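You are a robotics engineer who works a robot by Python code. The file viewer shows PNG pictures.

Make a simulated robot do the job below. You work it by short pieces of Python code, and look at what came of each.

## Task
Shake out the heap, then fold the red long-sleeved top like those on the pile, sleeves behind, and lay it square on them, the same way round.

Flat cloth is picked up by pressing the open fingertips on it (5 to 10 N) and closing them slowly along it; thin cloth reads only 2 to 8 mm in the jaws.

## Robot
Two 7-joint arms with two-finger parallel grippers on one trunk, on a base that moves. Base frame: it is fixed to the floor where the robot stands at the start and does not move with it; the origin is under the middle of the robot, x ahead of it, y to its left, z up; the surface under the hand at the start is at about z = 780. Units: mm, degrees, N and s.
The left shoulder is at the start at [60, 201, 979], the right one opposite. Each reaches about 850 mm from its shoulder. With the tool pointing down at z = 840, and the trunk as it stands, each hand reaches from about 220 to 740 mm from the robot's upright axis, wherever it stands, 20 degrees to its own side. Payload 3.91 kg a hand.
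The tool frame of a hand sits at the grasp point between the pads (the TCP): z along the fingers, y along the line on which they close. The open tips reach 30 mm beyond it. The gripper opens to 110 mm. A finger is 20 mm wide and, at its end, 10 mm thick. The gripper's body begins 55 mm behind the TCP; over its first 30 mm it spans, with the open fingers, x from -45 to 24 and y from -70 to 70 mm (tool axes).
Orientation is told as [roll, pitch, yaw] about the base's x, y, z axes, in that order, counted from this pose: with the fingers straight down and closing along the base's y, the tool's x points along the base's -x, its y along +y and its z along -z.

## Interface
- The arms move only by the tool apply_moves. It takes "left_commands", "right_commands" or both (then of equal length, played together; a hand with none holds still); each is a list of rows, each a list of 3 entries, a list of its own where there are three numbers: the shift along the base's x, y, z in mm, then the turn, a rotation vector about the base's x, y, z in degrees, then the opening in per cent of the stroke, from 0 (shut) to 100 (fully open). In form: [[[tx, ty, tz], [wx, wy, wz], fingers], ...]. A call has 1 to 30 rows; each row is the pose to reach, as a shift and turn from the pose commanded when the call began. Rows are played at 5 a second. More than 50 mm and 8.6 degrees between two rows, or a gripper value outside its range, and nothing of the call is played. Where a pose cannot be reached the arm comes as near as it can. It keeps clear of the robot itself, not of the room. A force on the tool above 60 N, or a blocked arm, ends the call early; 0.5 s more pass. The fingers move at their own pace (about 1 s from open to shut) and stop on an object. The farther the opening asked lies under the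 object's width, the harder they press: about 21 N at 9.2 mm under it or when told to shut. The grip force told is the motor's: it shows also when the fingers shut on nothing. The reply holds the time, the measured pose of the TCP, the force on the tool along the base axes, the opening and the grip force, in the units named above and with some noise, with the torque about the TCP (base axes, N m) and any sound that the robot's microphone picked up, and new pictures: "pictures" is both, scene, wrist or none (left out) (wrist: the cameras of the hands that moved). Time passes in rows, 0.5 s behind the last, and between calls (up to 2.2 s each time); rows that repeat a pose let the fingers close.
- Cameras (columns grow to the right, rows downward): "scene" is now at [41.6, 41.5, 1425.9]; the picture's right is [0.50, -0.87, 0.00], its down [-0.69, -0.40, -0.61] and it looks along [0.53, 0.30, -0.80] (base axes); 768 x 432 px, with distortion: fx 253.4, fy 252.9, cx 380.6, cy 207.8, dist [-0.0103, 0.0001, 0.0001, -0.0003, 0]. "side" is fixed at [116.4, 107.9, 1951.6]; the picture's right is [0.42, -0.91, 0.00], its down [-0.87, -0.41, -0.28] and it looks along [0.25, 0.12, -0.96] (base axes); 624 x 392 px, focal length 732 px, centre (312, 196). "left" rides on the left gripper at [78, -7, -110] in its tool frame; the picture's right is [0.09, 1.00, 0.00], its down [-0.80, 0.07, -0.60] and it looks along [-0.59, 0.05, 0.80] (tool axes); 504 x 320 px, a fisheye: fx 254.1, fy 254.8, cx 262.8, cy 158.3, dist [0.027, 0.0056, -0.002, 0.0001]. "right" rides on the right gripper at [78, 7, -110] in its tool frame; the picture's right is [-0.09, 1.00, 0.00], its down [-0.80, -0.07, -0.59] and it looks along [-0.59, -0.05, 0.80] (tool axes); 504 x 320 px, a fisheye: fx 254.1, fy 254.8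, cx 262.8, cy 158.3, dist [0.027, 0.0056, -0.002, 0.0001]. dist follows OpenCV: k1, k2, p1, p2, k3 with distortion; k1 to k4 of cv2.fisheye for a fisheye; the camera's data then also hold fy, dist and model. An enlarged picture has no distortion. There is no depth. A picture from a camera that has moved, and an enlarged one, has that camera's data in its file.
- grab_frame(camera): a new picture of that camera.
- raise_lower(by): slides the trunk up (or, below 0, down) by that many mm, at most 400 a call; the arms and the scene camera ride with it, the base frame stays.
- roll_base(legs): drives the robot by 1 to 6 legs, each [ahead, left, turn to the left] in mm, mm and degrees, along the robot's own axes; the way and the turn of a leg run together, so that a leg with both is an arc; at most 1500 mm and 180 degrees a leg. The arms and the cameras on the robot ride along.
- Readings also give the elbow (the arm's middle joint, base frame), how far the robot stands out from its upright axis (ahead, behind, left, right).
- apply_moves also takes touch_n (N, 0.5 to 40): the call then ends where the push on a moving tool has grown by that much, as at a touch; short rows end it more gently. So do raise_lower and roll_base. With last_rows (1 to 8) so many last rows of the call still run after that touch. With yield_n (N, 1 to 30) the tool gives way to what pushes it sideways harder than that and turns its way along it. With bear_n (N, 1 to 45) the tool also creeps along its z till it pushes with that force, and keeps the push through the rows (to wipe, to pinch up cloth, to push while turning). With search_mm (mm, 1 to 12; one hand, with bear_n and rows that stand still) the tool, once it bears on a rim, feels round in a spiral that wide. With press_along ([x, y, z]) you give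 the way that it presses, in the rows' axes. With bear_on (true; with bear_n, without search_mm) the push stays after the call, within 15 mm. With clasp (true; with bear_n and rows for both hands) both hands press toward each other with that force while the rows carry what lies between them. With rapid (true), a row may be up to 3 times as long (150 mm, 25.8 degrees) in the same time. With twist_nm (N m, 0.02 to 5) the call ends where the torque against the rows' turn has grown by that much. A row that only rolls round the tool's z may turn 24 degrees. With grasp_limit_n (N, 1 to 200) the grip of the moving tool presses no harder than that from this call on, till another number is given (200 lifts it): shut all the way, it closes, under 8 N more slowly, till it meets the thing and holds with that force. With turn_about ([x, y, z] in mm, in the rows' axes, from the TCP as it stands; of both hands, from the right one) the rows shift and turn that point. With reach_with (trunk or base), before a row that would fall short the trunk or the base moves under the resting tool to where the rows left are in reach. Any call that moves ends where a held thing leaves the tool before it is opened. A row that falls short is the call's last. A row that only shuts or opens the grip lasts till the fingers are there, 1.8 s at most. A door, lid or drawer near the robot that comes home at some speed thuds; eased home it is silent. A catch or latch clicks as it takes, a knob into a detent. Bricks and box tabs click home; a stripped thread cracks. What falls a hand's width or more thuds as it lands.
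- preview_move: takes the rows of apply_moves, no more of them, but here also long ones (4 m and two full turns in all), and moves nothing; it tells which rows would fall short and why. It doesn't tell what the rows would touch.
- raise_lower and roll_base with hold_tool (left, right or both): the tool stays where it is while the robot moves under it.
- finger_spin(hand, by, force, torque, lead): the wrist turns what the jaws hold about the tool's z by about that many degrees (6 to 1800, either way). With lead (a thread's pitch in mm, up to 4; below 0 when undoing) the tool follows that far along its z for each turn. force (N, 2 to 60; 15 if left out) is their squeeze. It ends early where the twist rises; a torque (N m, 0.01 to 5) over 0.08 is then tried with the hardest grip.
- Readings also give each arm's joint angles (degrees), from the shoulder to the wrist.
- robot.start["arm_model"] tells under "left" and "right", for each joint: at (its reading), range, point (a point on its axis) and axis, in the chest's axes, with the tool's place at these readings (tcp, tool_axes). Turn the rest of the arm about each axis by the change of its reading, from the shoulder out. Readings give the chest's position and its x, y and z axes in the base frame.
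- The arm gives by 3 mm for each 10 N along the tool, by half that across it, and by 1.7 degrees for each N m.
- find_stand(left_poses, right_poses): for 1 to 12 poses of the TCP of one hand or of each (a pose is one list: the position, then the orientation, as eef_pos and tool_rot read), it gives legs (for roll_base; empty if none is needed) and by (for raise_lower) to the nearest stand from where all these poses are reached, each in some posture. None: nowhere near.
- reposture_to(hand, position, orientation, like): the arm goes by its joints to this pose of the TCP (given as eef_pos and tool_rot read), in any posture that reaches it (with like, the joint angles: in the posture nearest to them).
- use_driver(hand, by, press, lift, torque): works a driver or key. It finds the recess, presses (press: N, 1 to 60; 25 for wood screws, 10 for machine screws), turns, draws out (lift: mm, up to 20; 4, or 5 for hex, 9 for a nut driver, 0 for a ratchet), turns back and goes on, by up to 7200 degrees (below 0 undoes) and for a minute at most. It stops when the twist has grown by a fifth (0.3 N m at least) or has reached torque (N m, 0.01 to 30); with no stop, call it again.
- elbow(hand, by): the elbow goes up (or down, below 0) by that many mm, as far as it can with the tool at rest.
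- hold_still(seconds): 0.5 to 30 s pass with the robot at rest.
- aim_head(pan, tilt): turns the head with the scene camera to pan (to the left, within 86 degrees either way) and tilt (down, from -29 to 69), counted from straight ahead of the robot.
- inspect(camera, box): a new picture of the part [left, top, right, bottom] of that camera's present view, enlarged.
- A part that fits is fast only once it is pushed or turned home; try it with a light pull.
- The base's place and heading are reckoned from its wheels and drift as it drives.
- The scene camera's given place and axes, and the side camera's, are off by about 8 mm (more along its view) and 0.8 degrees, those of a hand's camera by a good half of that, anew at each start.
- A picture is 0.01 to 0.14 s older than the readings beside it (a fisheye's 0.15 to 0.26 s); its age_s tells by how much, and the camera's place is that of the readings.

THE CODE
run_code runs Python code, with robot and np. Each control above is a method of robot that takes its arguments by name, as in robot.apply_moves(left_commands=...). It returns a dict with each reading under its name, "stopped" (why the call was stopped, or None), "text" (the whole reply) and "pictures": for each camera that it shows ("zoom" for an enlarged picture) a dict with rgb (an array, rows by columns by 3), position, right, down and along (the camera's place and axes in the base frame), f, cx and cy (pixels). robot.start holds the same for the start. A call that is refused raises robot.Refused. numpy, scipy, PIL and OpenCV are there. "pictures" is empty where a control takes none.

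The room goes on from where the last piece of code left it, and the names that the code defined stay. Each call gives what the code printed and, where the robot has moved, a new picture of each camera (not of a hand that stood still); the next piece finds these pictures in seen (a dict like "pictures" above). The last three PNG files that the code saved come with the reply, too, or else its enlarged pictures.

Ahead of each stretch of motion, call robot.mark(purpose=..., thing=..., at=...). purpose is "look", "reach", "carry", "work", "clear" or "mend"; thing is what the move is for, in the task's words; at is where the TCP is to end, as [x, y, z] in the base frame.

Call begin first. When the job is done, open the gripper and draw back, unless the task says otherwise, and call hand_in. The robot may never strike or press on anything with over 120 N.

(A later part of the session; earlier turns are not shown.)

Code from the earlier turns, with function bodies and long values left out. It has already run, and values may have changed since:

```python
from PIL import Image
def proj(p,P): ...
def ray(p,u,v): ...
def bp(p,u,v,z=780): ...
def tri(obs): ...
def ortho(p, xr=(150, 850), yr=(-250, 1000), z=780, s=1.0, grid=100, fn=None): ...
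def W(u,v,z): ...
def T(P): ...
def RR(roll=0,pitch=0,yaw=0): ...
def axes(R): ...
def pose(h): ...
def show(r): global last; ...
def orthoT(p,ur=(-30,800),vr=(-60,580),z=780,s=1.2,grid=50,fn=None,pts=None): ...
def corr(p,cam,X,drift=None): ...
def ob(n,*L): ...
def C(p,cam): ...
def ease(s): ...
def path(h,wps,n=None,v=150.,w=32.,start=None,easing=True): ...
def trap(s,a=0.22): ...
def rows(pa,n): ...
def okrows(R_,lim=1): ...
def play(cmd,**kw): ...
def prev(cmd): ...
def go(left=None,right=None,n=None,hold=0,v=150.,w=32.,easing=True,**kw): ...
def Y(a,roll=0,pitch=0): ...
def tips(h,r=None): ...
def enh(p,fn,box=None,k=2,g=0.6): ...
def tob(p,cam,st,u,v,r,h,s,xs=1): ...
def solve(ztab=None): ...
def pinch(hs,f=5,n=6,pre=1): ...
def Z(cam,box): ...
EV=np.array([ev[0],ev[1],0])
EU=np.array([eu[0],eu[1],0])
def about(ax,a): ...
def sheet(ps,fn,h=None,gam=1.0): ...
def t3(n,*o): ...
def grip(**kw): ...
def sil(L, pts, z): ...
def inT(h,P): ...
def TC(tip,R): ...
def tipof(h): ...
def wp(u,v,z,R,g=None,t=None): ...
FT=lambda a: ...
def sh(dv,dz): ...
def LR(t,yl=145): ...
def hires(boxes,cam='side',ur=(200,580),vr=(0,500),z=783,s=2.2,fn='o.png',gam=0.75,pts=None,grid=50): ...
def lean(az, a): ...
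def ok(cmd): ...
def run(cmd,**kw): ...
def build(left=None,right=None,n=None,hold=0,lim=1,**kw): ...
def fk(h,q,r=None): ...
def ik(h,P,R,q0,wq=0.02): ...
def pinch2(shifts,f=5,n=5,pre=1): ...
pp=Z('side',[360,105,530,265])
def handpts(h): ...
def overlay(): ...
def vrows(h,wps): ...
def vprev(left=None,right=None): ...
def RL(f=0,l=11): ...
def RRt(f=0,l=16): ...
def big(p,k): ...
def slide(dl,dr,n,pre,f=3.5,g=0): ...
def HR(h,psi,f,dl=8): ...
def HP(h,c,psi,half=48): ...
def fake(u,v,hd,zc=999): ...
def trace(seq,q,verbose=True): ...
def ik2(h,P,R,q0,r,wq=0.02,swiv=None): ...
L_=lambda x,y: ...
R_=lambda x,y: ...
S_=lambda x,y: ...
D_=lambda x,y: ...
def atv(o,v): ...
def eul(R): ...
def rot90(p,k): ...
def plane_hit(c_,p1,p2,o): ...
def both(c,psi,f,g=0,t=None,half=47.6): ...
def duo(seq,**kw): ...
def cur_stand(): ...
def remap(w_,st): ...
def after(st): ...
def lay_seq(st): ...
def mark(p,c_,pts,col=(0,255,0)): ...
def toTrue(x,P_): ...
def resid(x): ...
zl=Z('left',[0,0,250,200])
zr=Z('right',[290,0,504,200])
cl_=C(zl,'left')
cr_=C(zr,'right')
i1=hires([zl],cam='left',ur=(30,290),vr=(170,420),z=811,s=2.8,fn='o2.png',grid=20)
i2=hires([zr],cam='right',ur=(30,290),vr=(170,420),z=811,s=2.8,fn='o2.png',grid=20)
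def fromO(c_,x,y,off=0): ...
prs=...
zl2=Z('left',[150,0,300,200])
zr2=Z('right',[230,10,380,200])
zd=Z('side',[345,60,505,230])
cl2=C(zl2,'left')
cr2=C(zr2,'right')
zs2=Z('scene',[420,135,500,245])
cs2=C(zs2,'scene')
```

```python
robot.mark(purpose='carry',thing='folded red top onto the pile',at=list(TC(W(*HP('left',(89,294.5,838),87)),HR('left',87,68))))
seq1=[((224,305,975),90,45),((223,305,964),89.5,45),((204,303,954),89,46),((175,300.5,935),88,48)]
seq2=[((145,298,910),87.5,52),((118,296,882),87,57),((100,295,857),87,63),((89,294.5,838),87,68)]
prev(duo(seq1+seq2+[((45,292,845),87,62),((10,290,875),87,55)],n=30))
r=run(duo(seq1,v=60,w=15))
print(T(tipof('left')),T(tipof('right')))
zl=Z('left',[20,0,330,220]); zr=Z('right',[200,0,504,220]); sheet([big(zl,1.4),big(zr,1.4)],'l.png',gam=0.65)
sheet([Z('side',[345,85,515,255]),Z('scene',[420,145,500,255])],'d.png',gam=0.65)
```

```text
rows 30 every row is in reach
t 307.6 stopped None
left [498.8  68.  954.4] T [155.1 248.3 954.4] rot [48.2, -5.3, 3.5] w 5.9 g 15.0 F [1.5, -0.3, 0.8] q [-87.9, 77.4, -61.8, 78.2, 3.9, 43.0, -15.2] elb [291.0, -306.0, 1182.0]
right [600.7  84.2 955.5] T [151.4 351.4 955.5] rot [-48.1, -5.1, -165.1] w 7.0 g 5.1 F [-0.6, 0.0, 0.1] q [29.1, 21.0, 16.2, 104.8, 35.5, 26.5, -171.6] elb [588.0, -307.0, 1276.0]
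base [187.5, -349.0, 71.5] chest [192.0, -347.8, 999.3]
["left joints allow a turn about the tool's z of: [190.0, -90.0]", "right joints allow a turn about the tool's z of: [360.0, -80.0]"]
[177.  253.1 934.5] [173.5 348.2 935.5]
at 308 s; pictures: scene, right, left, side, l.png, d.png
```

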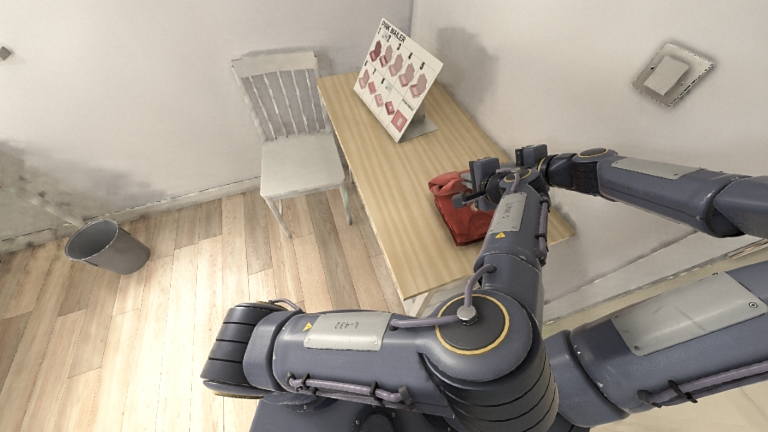

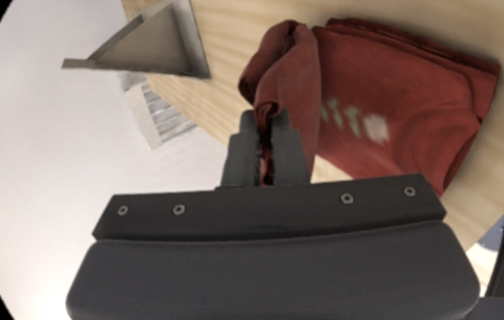

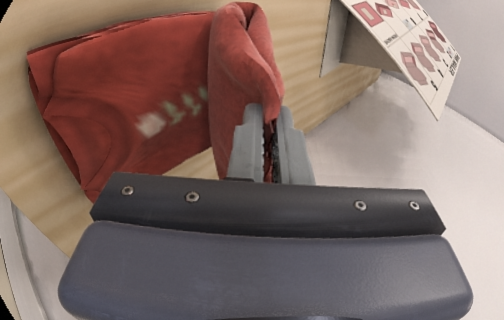

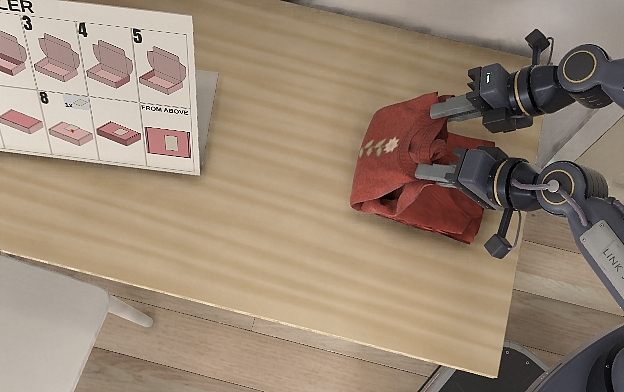

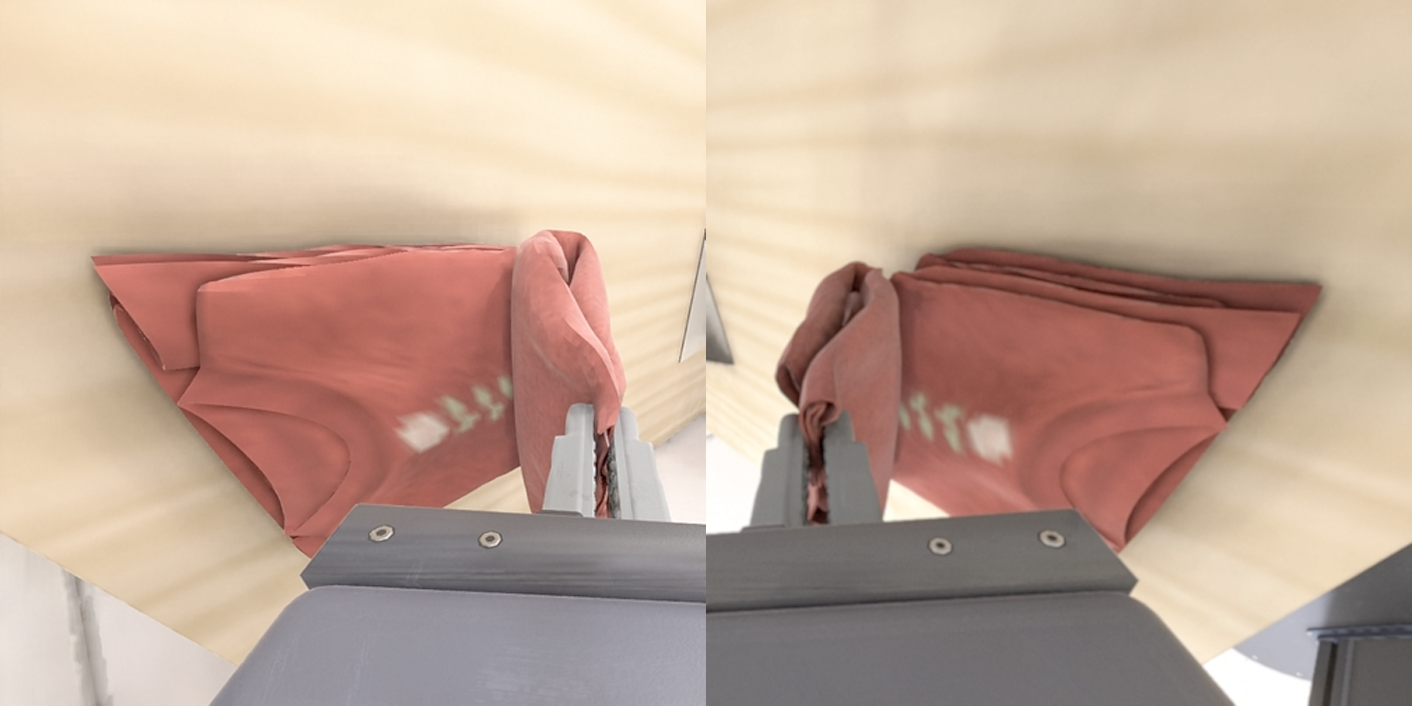

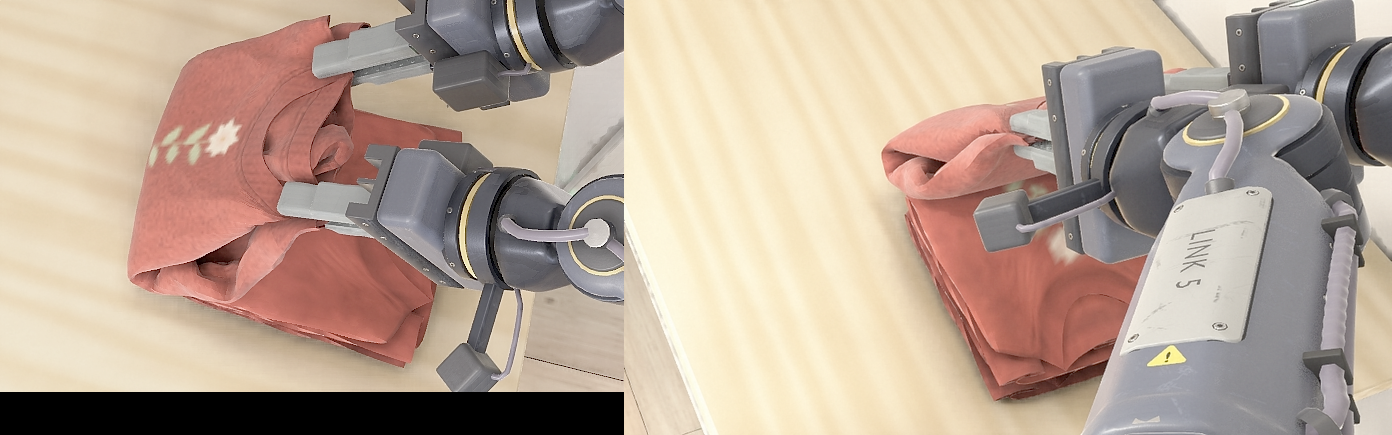

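```python
r=run(duo([((143,298,912),87.5,52),((117,296,884),87,57),((101,295,860),87,63)],v=70,w=15))
print(T(tipof('left')),T(tipof('right')))
zl=Z('left',[20,0,330,220]); zr=Z('right',[200,0,504,220]); sheet([big(zl,1.4),big(zr,1.4)],'l.png',gam=0.65)
zd=Z('side',[345,95,525,265]); sheet([zd,Z('scene',[420,160,510,260])],'d.png',gam=0.65)
b=orthoT(C(zd,'side'),(20,290),(160,410),835,2.6); b0=orthoT(C(pp,'side'),(20,290),(160,410),820,2.6)
Image.fromarray(np.hstack([b0,b])).save('cmp.png')
```

```text
t 310.9 stopped None
left [507.3  -9.7 873.8] T [ 77.2 241.7 873.8] rot [63.3, -3.6, 1.0] w 5.9 g 14.3 F [1.6, -0.7, 1.2] q [-89.3, 80.4, -35.8, 83.1, -45.9, 49.3, 35.3] elb [298.0, -317.0, 1167.0]
right [610.3   4.8 872.8] T [ 71.6 345.6 872.8] rot [-63.6, -3.6, -164.5] w 7.0 g 5.3 F [-0.4, 0.0, 0.2] q [87.9, 52.5, 69.0, 120.6, -0.2, 6.9, -173.6] elb [709.0, -448.0, 1102.0]
base [187.5, -349.0, 71.5] chest [192.3, -348.4, 999.8]
["left joints allow a turn about the tool's z of: [220.0, 0.0]", "right joints allow a turn about the tool's z of: [360.0, -70.0]"]
[103.5 247.2 860.3] [ 98.3 342.7 859.5]
at 311 s; pictures: scene, right, left, side, l.png, d.png, cmp.png
```

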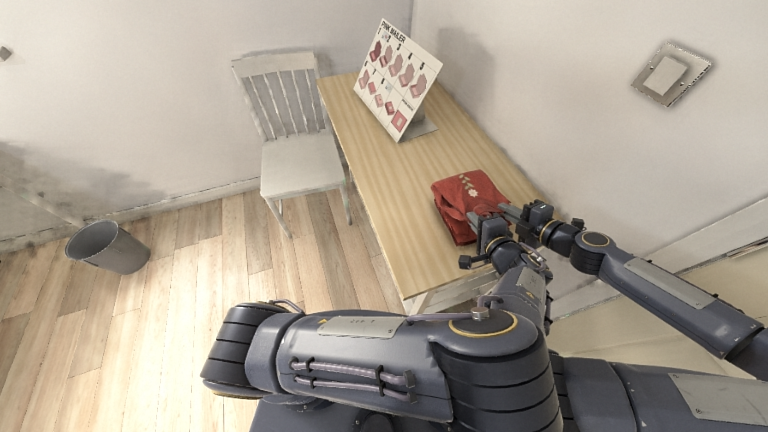

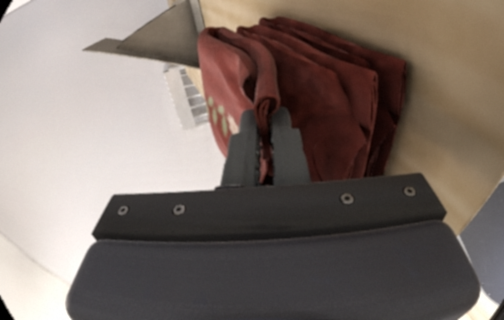

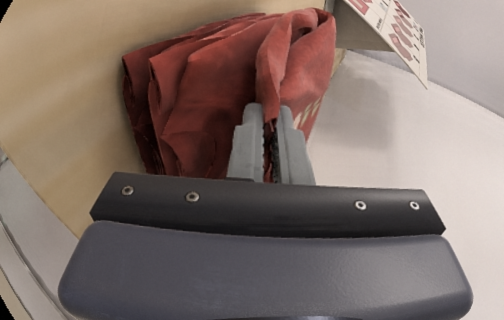

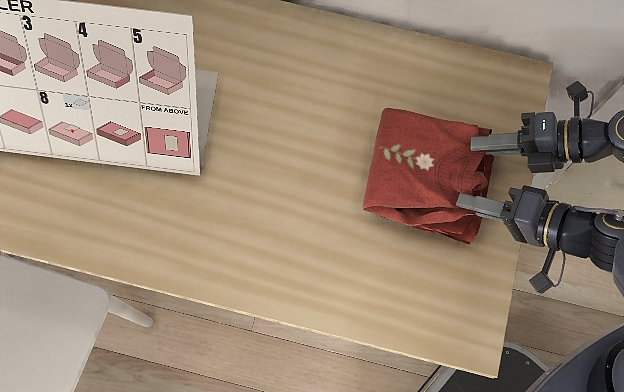

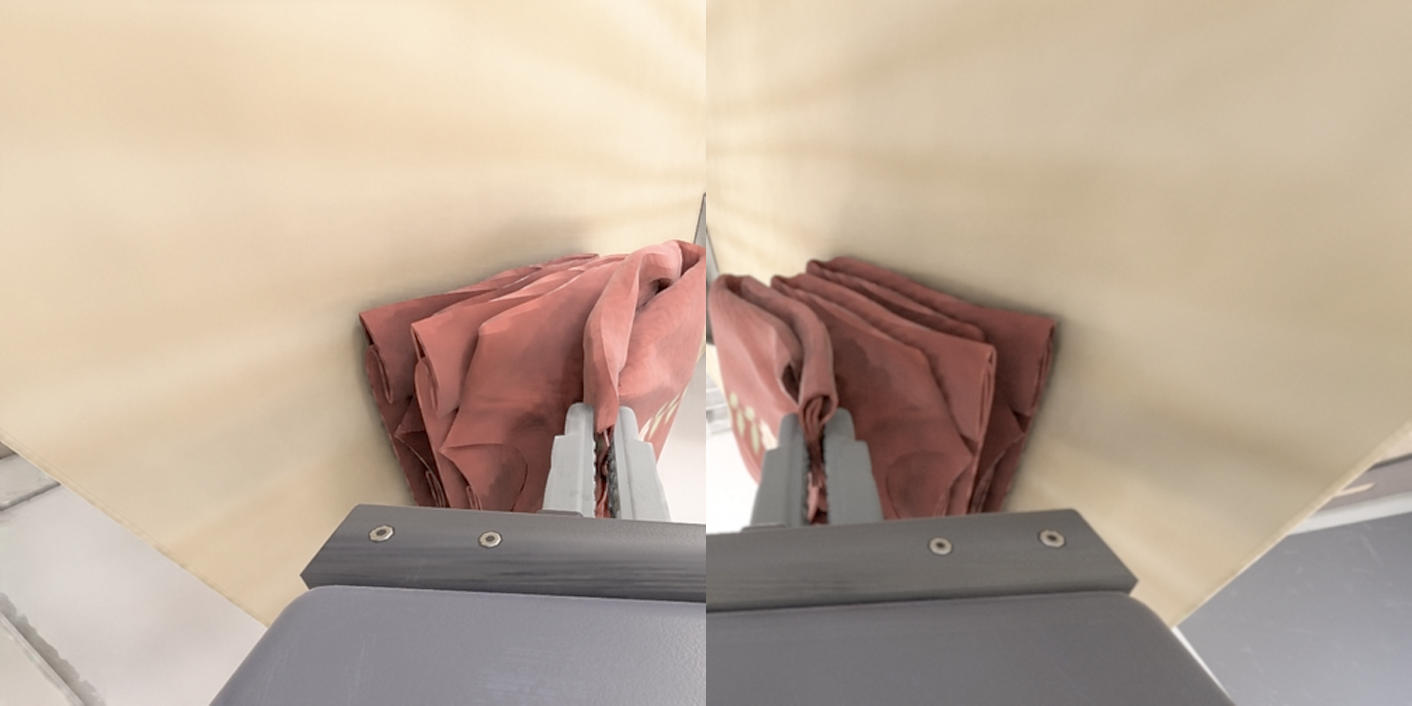

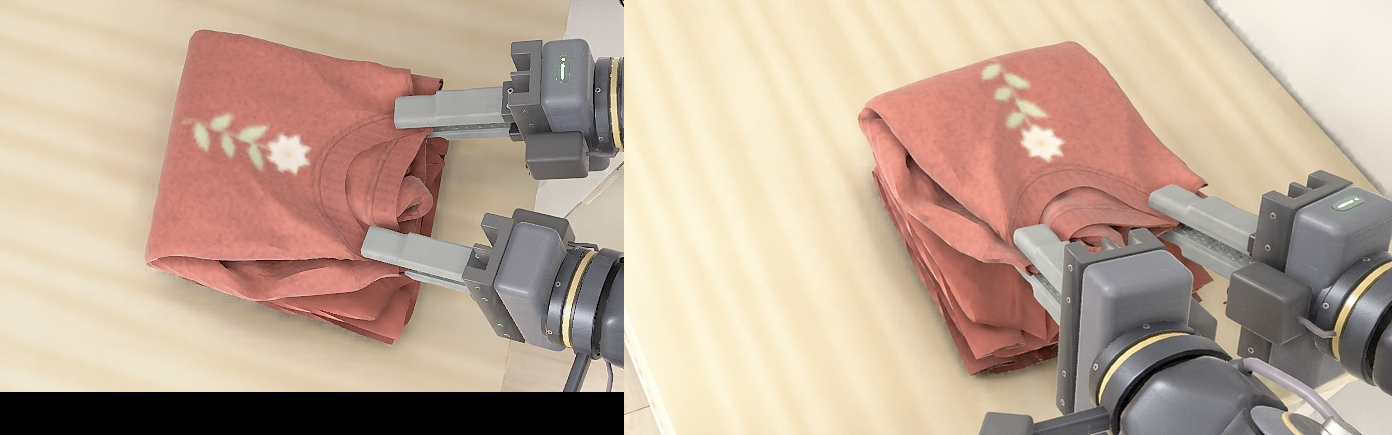

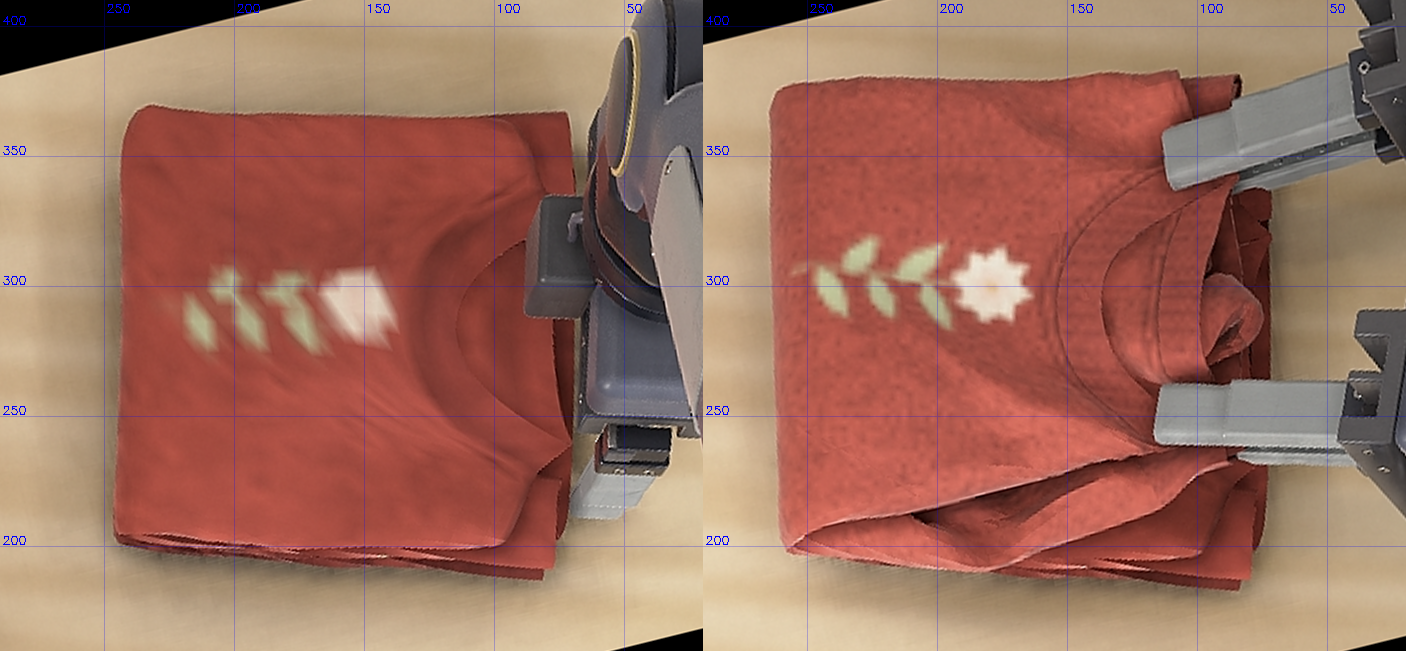

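```python
r=run(duo([((87,293.5,858),87,65),((85,293,848),87,67),((85,293,840),87,68)],v=40,w=15))
print(T(tipof('left')),T(tipof('right')))
zl=Z('left',[100,0,400,220]); zr=Z('right',[130,0,430,220]); sheet([big(zl,1.4),big(zr,1.4)],'l.png',gam=0.65)
zd=Z('side',[345,95,525,265]); sheet([zd,Z('scene',[420,160,510,260])],'d.png',gam=0.65)
b=orthoT(C(zd,'side'),(20,290),(160,410),835,2.6)
Image.fromarray(np.hstack([b0,b])).save('cmp.png')
```

```text
t 313.4 stopped None
left [509.  -27.4 851.1] T [ 59.5 239.9 851.1] rot [68.1, -2.9, 0.6] w 5.9 g 14.5 F [1.4, -1.3, 2.3] q [-82.6, 81.0, -20.9, 81.5, -64.1, 61.9, 48.1] elb [309.0, -280.0, 1163.0]
right [611.1 -13.  852.1] T [ 54.  342.9 852.1] rot [-68.0, -3.0, -164.7] w 6.8 g 5.2 F [-0.5, -0.6, 2.5] q [94.6, 63.5, 71.7, 122.0, -20.7, 6.9, -163.8] elb [710.0, -484.0, 1038.0]
base [187.5, -349.0, 71.5] chest [192.1, -348.8, 999.4]
["left joints allow a turn about the tool's z of: [220.0, 0.0]", "right joints allow a turn about the tool's z of: [360.0, -50.0]"]
[ 86.8 245.6 839.9] [ 81.7 340.3 840.9]
at 313 s; pictures: scene, right, left, side, l.png, d.png, cmp.png
```

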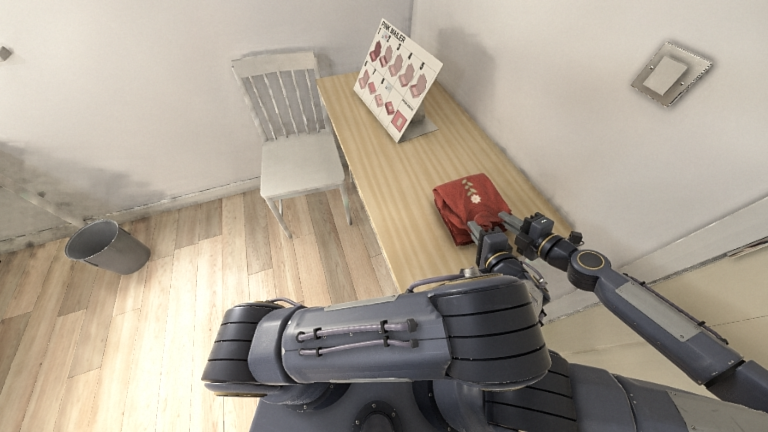

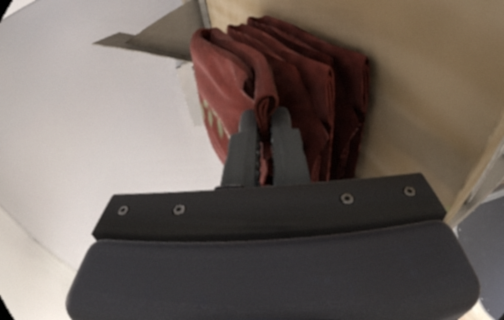

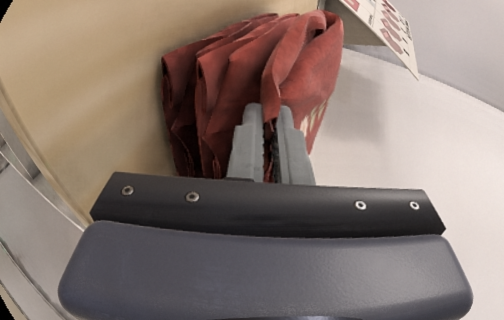

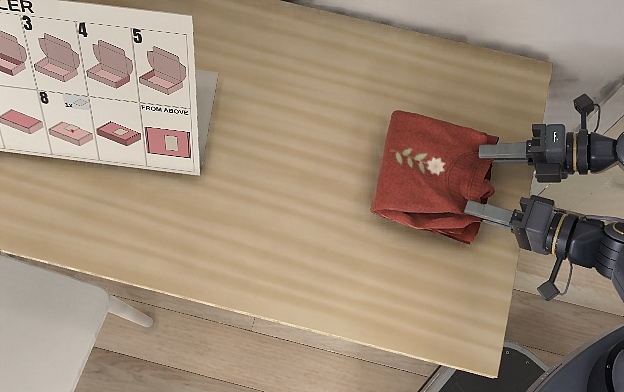

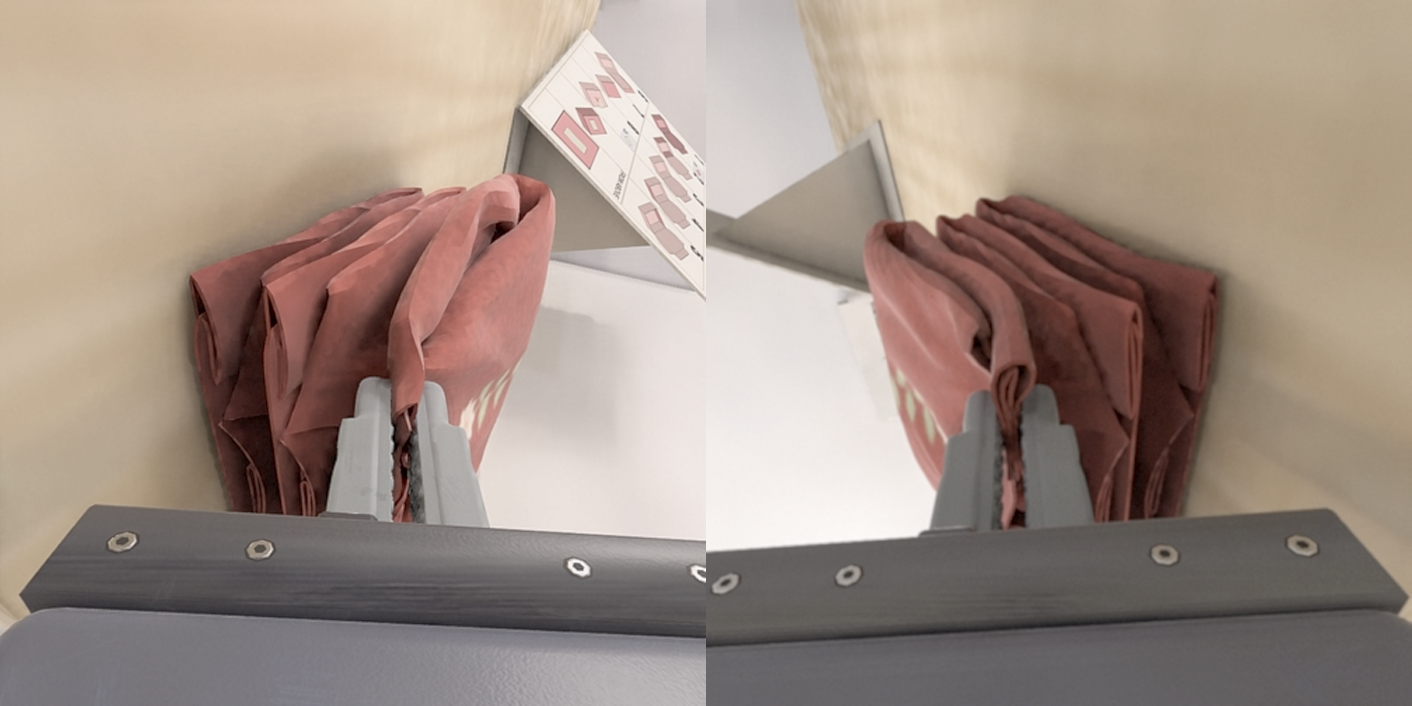

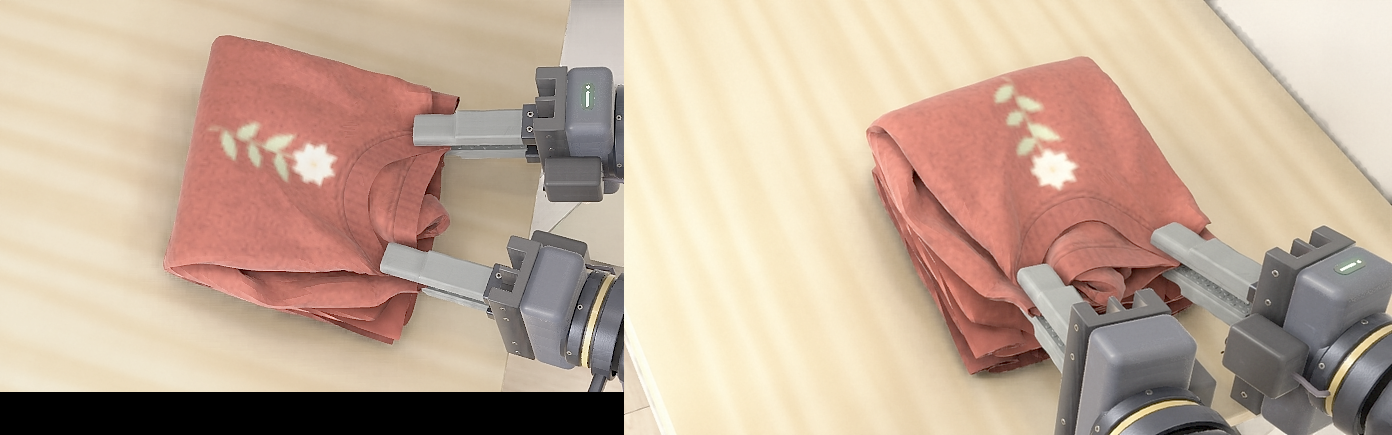

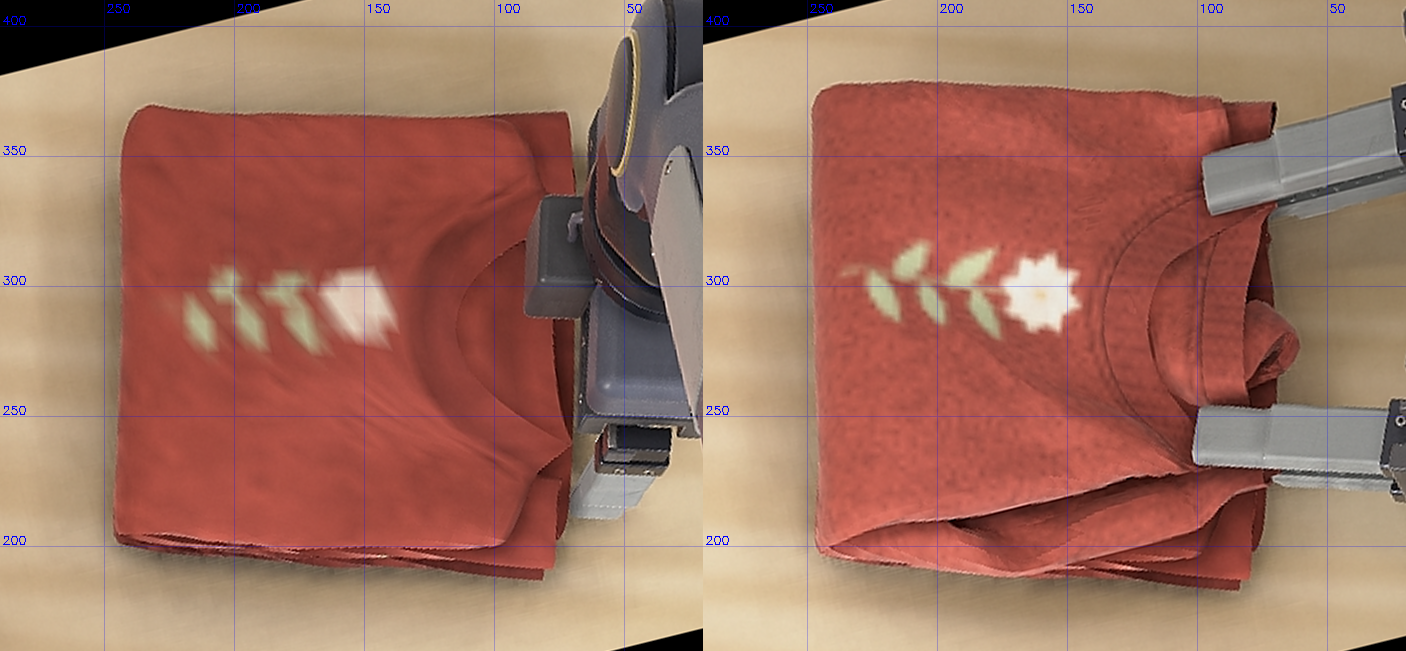

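```python
robot.mark(purpose='clear',thing='folded red top: near collar point',at=list(TC(W(35,252,853),HR('left',87,70,20))))
Rl=HR('left',87,68)
cmd=build(left=[wp(90,245.5,853,Rl,28,1.2),wp(68,241,853,Rl,28,1),wp(42,238,854,Rl,28,1),wp(28,246,855,HR('left',87,70,16),28,1)],n=9,easing=False)
r=run(cmd)
print(T(tipof('left')),T(tipof('right')))
zl=Z('left',[140,20,400,200]); zd=Z('side',[420,115,530,255]); zs=Z('scene',[450,190,525,255])
sheet([big(zl,1.5)],'l.png',gam=0.6); sheet([zd,zs],'d.png',gam=0.65)
```

```text
t 317.1 stopped None
left [516.4 -84.5 864.6] T [  2.1 236.2 864.6] rot [70.8, -5.6, -6.9] w 27.9 g 0.0 F [1.5, -0.7, 1.1] q [-72.4, 76.7, 4.7, 86.5, -88.0, 80.0, 58.4] elb [303.0, -218.0, 1180.0]
right [611.1 -13.  852.2] T [ 54.  342.9 852.2] rot [-68.0, -3.0, -164.7] w 6.8 g 4.7 F [-0.2, -1.5, 3.2] q [94.6, 63.5, 71.7, 122.0, -20.7, 7.0, -163.9] elb [710.0, -484.0, 1038.0]
base [187.5, -349.0, 71.5] chest [192.1, -348.7, 999.6]
["left joints allow a turn about the tool's z of: [230.0, -110.0]"]
[ 28.7 245.9 854.8] [ 81.7 340.3 841. ]
at 317 s; pictures: scene, left, side, l.png, d.png
```

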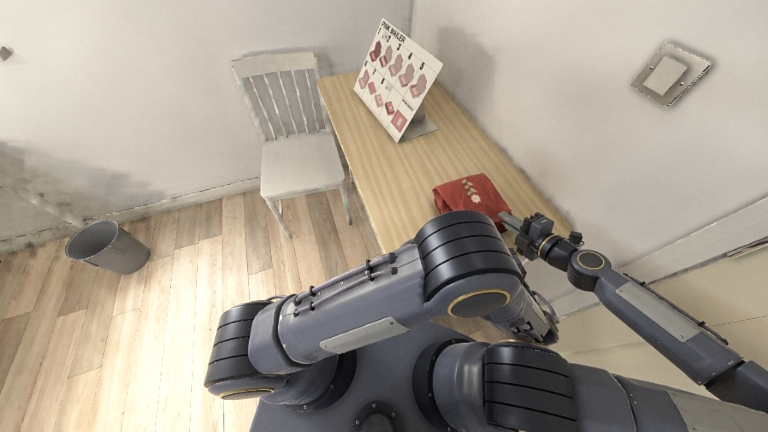

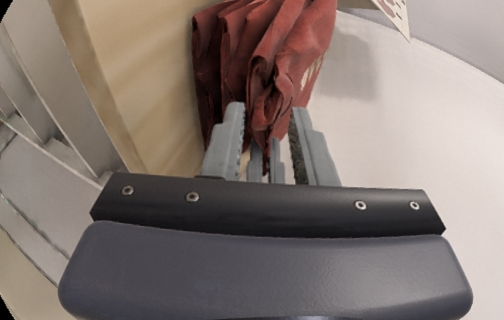

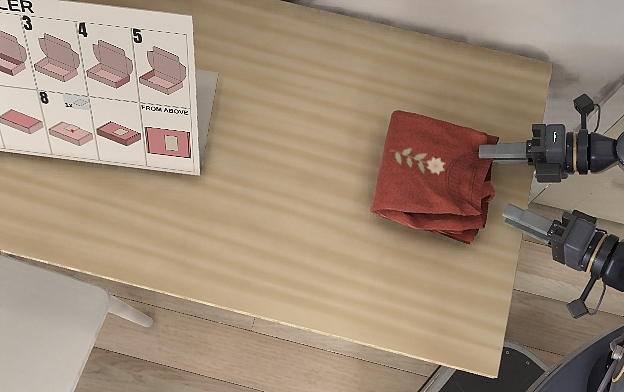

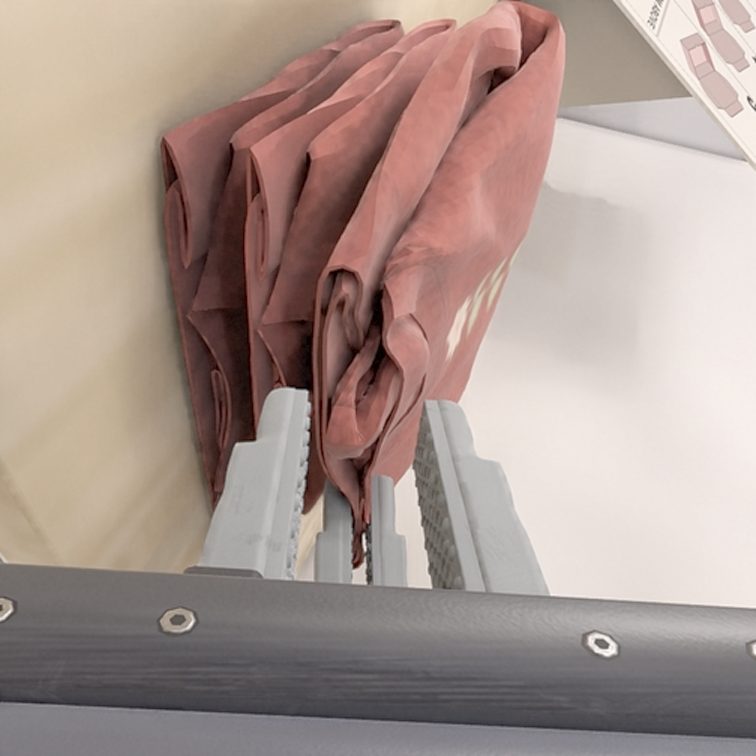

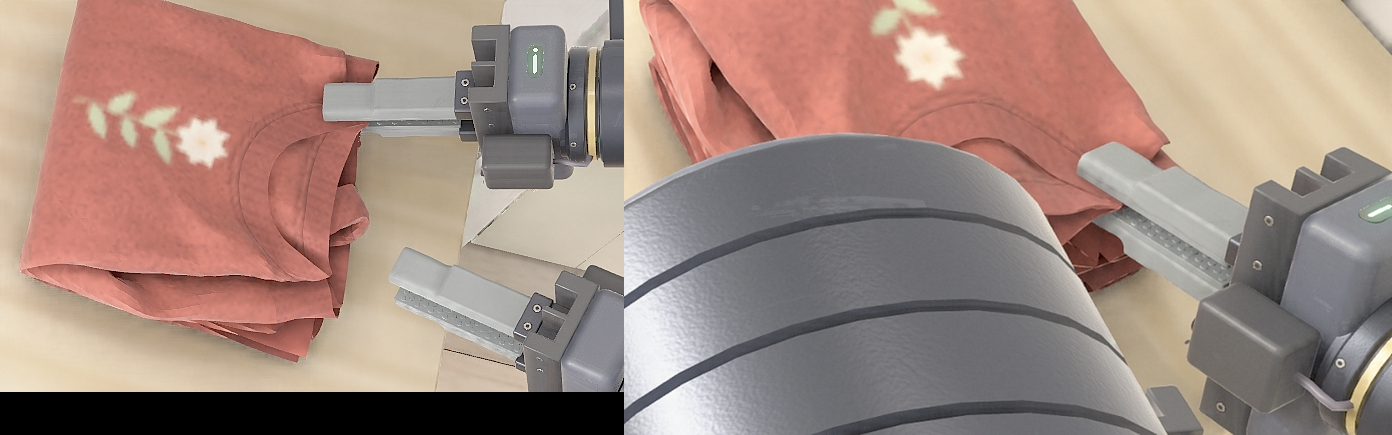

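```python
cd_=C(zd,'side'); cl_=C(zl,'left')
offs=[]
for h,px,g in (('right',(324,102),6.8),('left',(397,265),27.9)):
    p_,r_=pose(h); A_=axes(r_); yu=A_[:,1]*np.sign(A_[2,1]); m=tipof(h)+yu*(g/2+7)
    s=bp(cd_,*px,m[2]); print(h,T(m),T(s),np.round(T(m)-T(s),1)); offs.append(m-s)
OFF=np.mean(offs,0); print(OFF)
def CS(p):
    c=dict(C(p,'side')); c['position']=c['position']+OFF; return c
cd_=CS(zd)
L_=lambda x,y:(cl_,x/1.5,y/1.5)
t3('cuff tip',L_(352,452),(cd_,369,218))
t3('hem near corner',L_(333,270),(cd_,334,317))
t3('collar near',L_(392,330),(cd_,331,277))
t3('pile hem near',L_(250,152),(cd_,301,353))
def atv(o,v):
    p=o[0]; d=ray(*o); t=(v-T(p['position'])[1])/(d@EV); return T(p['position']+t*d)
def atu(o,u):
    p=o[0]; d=ray(*o); t=(u-T(p['position'])[0])/(d@EU); return T(p['position']+t*d)
print('hem mid',atu(L_(318,420),57),atu(L_(328,475),56),'collar mid',atu(L_(405,410),69),atu(L_(388,440),68))
for x,y in ((369,218),(352,186),(352,242),(335,215),(345,165)): print(T(bp(cd_,x,y,843)))
```

```text
right [ 85.6 340.5 850.6] [ 98.8 332.1 850.6] [-13.2   8.4   0. ]
left [ 35.9 246.2 874.5] [ 47.1 238.9 874.5] [-11.2   7.3   0. ]
[ 10.08510155 -10.48167166   0.        ]
cuff tip [ 48.1 280.5 845.6] [1.1 1.1]
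hem near corner [ 55.4 222.5 833.4] [0.7 0.7]
collar near [ 63.4 240.7 849.2] [1.5 1.5]
pile hem near [ 65.5 204.6 805.8] [0. 0.]
hem mid [ 57.  282.5 829.6] [ 56.  309.  834.6] collar mid [ 69.  277.  856.6] [ 68.  293.  852.7]
[ 48.4 280.6 843. ]
[ 61. 297. 843.]
[ 55.3 264.4 843. ]
[ 67.4 277.7 843. ]
[ 67.1 308.4 843. ]
at 317 s; pictures: none, as the robot has not moved
```

```python
for dl in (18,22,26):
  for f in (75,82):
    Rp=HR('left',87,f,dl); yu=axes(Rp)[:,1]*np.sign(axes(Rp)[2,1])
    def pk(u_,v_,z_=842): 
        t=T(W(u_,v_,z_)+yu*18.5); return wp(t[0],t[1],t[2],Rp,28)
    cmd=build(left=[pk(36,272),pk(48,278),pk(80,284),pk(40,275)],v=50)
    print(dl,f,end=' '); prev(cmd)
```

```text
18 75 rows 14 every row is in reach
18 82 rows 14 every row is in reach
22 75 rows 14 every row is in reach
22 82 rows 13 every row is in reach
26 75 rows 13 every row is in reach
26 82 rows 13 every row is in reach
at 317 s; pictures: scene, side
```

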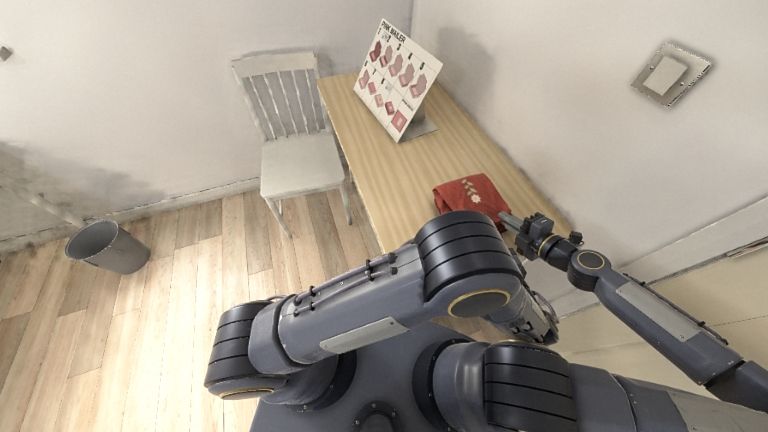

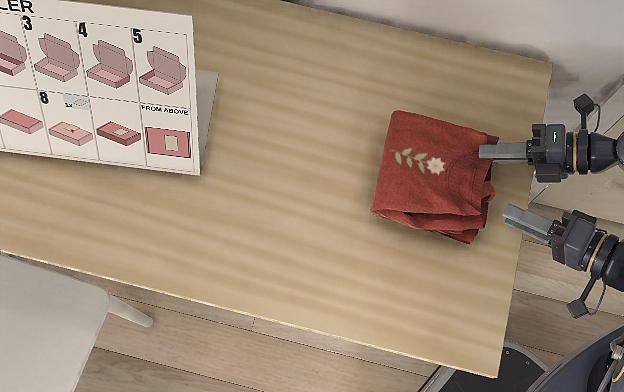

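```python
Rp=HR('left',87,80,27); yu=axes(Rp)[:,1]*np.sign(axes(Rp)[2,1])
def pk(u_,v_,z_=842,t=None):
    q_=T(W(u_,v_,z_)+yu*18.5); return wp(q_[0],q_[1],q_[2],Rp,28,t)
robot.mark(purpose='work',thing='folded red top: tuck the cuff in',at=list(pk(80,284)[0]))
cmd=build(left=[pk(35,272,t=1),pk(48,278,t=0.4),pk(80,284,t=1.1)],n=11)
r=run(cmd)
print(T(tipof('left')),T(tipof('right')))
zl=Z('left',[140,0,400,200]); zd=Z('side',[360,100,530,255])
sheet([big(zl,1.2),big(zd,1.4)],'l.png',gam=0.6)
```

```text
t 319.6 stopped None
left [538.4 -23.6 865.3] T [ 57.6 269.5 865.3] rot [81.0, -4.4, -18.7] w 27.9 g 0.0 F [1.6, -1.3, 0.6] q [-69.1, 79.0, -2.8, 89.3, -106.9, 75.1, 63.7] elb [310.0, -201.0, 1166.0]
right [611.1 -13.  852.1] T [ 54.  342.9 852.1] rot [-68.0, -3.0, -164.7] w 6.8 g 4.9 F [-0.1, -1.4, 3.3] q [94.6, 63.4, 71.8, 122.0, -20.7, 7.0, -163.8] elb [710.0, -484.0, 1038.0]
base [187.5, -349.0, 71.5] chest [192.1, -348.6, 999.1]
["left joints allow a turn about the tool's z of: [230.0, -140.0]"]
[ 83.1 284.6 860.6] [ 81.7 340.3 840.9]
at 320 s; pictures: scene, left, side, l.png
```

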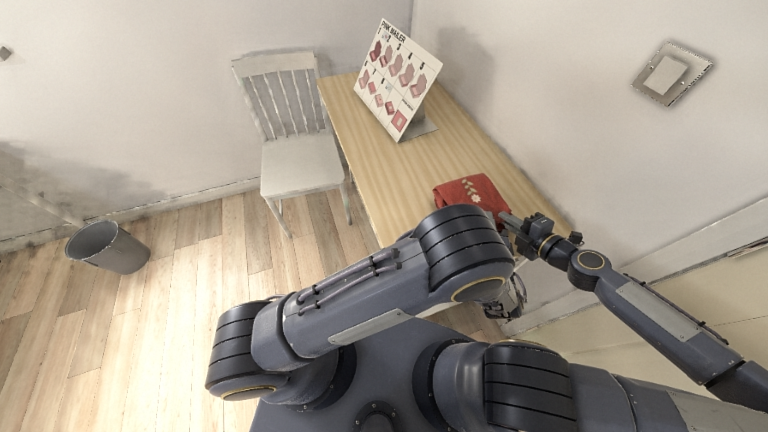

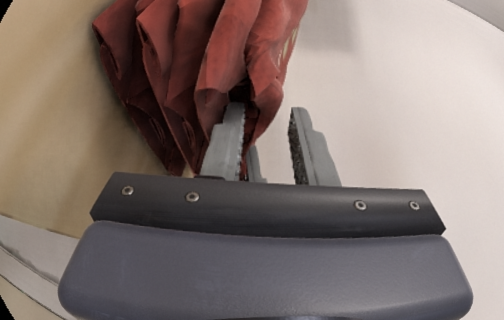

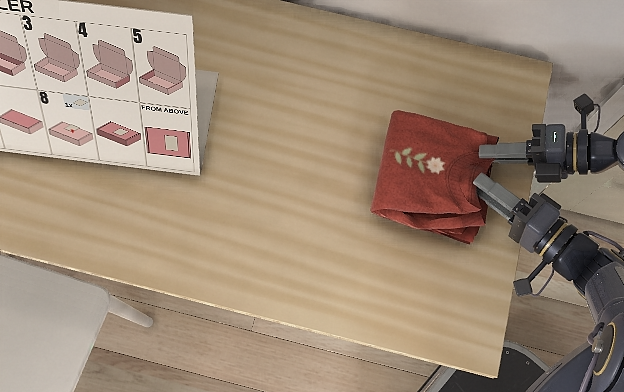

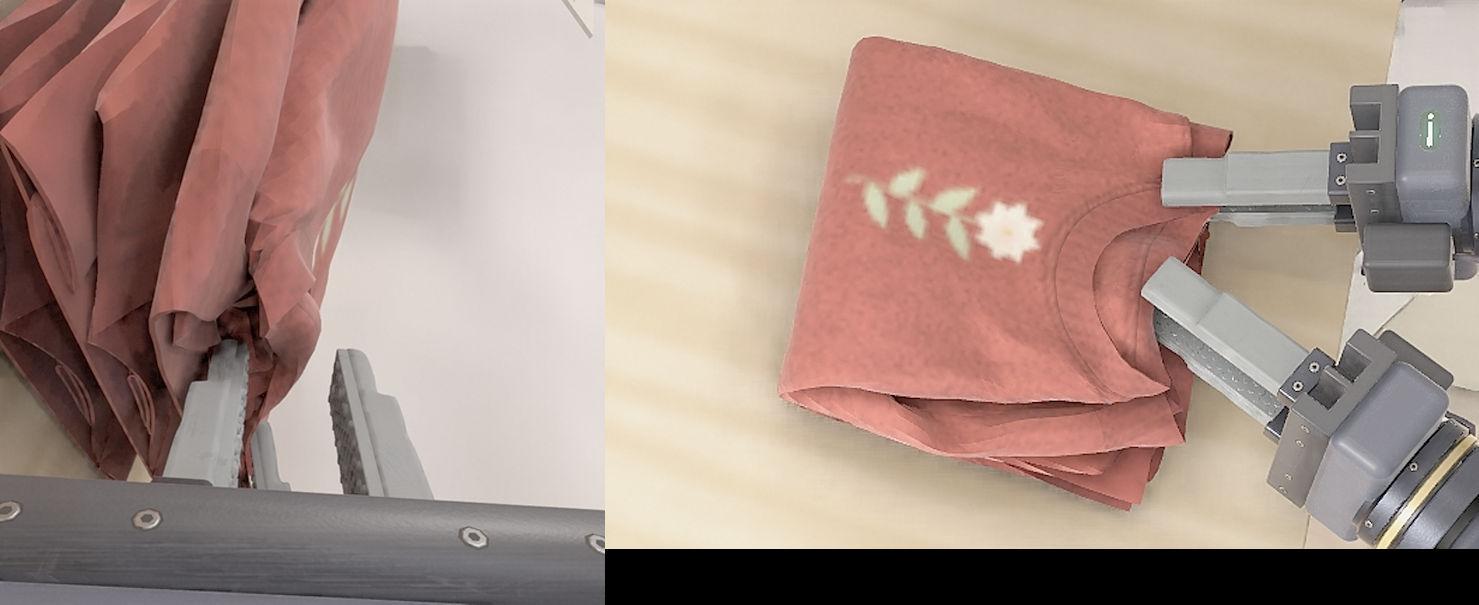

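```python
robot.mark(purpose='clear',thing='folded red top: cuff',at=list(pk(32,262)[0]))
cmd=build(left=[pk(55,274,841,t=1),pk(32,262,843,t=0.7)],n=6)
r=run(cmd)
print(T(tipof('left')),T(tipof('right')))
zl=Z('left',[140,0,400,200]); zd=Z('side',[360,100,530,255])
sheet([big(zl,1.2),big(zd,1.4)],'l.png',gam=0.6)
```

```text
t 322.2 stopped None
left [525.2 -75.3 866. ] T [  9.4 246.6 866. ] rot [81.0, -4.3, -18.7] w 27.9 g 0.1 F [1.7, -1.1, 0.8] q [-70.3, 78.8, 5.1, 92.2, -105.6, 83.6, 64.1] elb [310.0, -208.0, 1168.0]
right [611.1 -12.9 852.1] T [ 54.1 342.9 852.1] rot [-68.0, -3.0, -164.7] w 6.8 g 5.4 F [-0.1, -1.2, 3.3] q [94.6, 63.4, 71.8, 122.0, -20.7, 7.0, -163.9] elb [710.0, -484.0, 1038.0]
base [187.5, -349.0, 71.5] chest [192.1, -348.6, 999.2]
["left joints allow a turn about the tool's z of: [0.0, -130.0]"]
[ 34.9 261.7 861.3] [ 81.8 340.3 840.9]
at 322 s; pictures: scene, left, side, l.png
```

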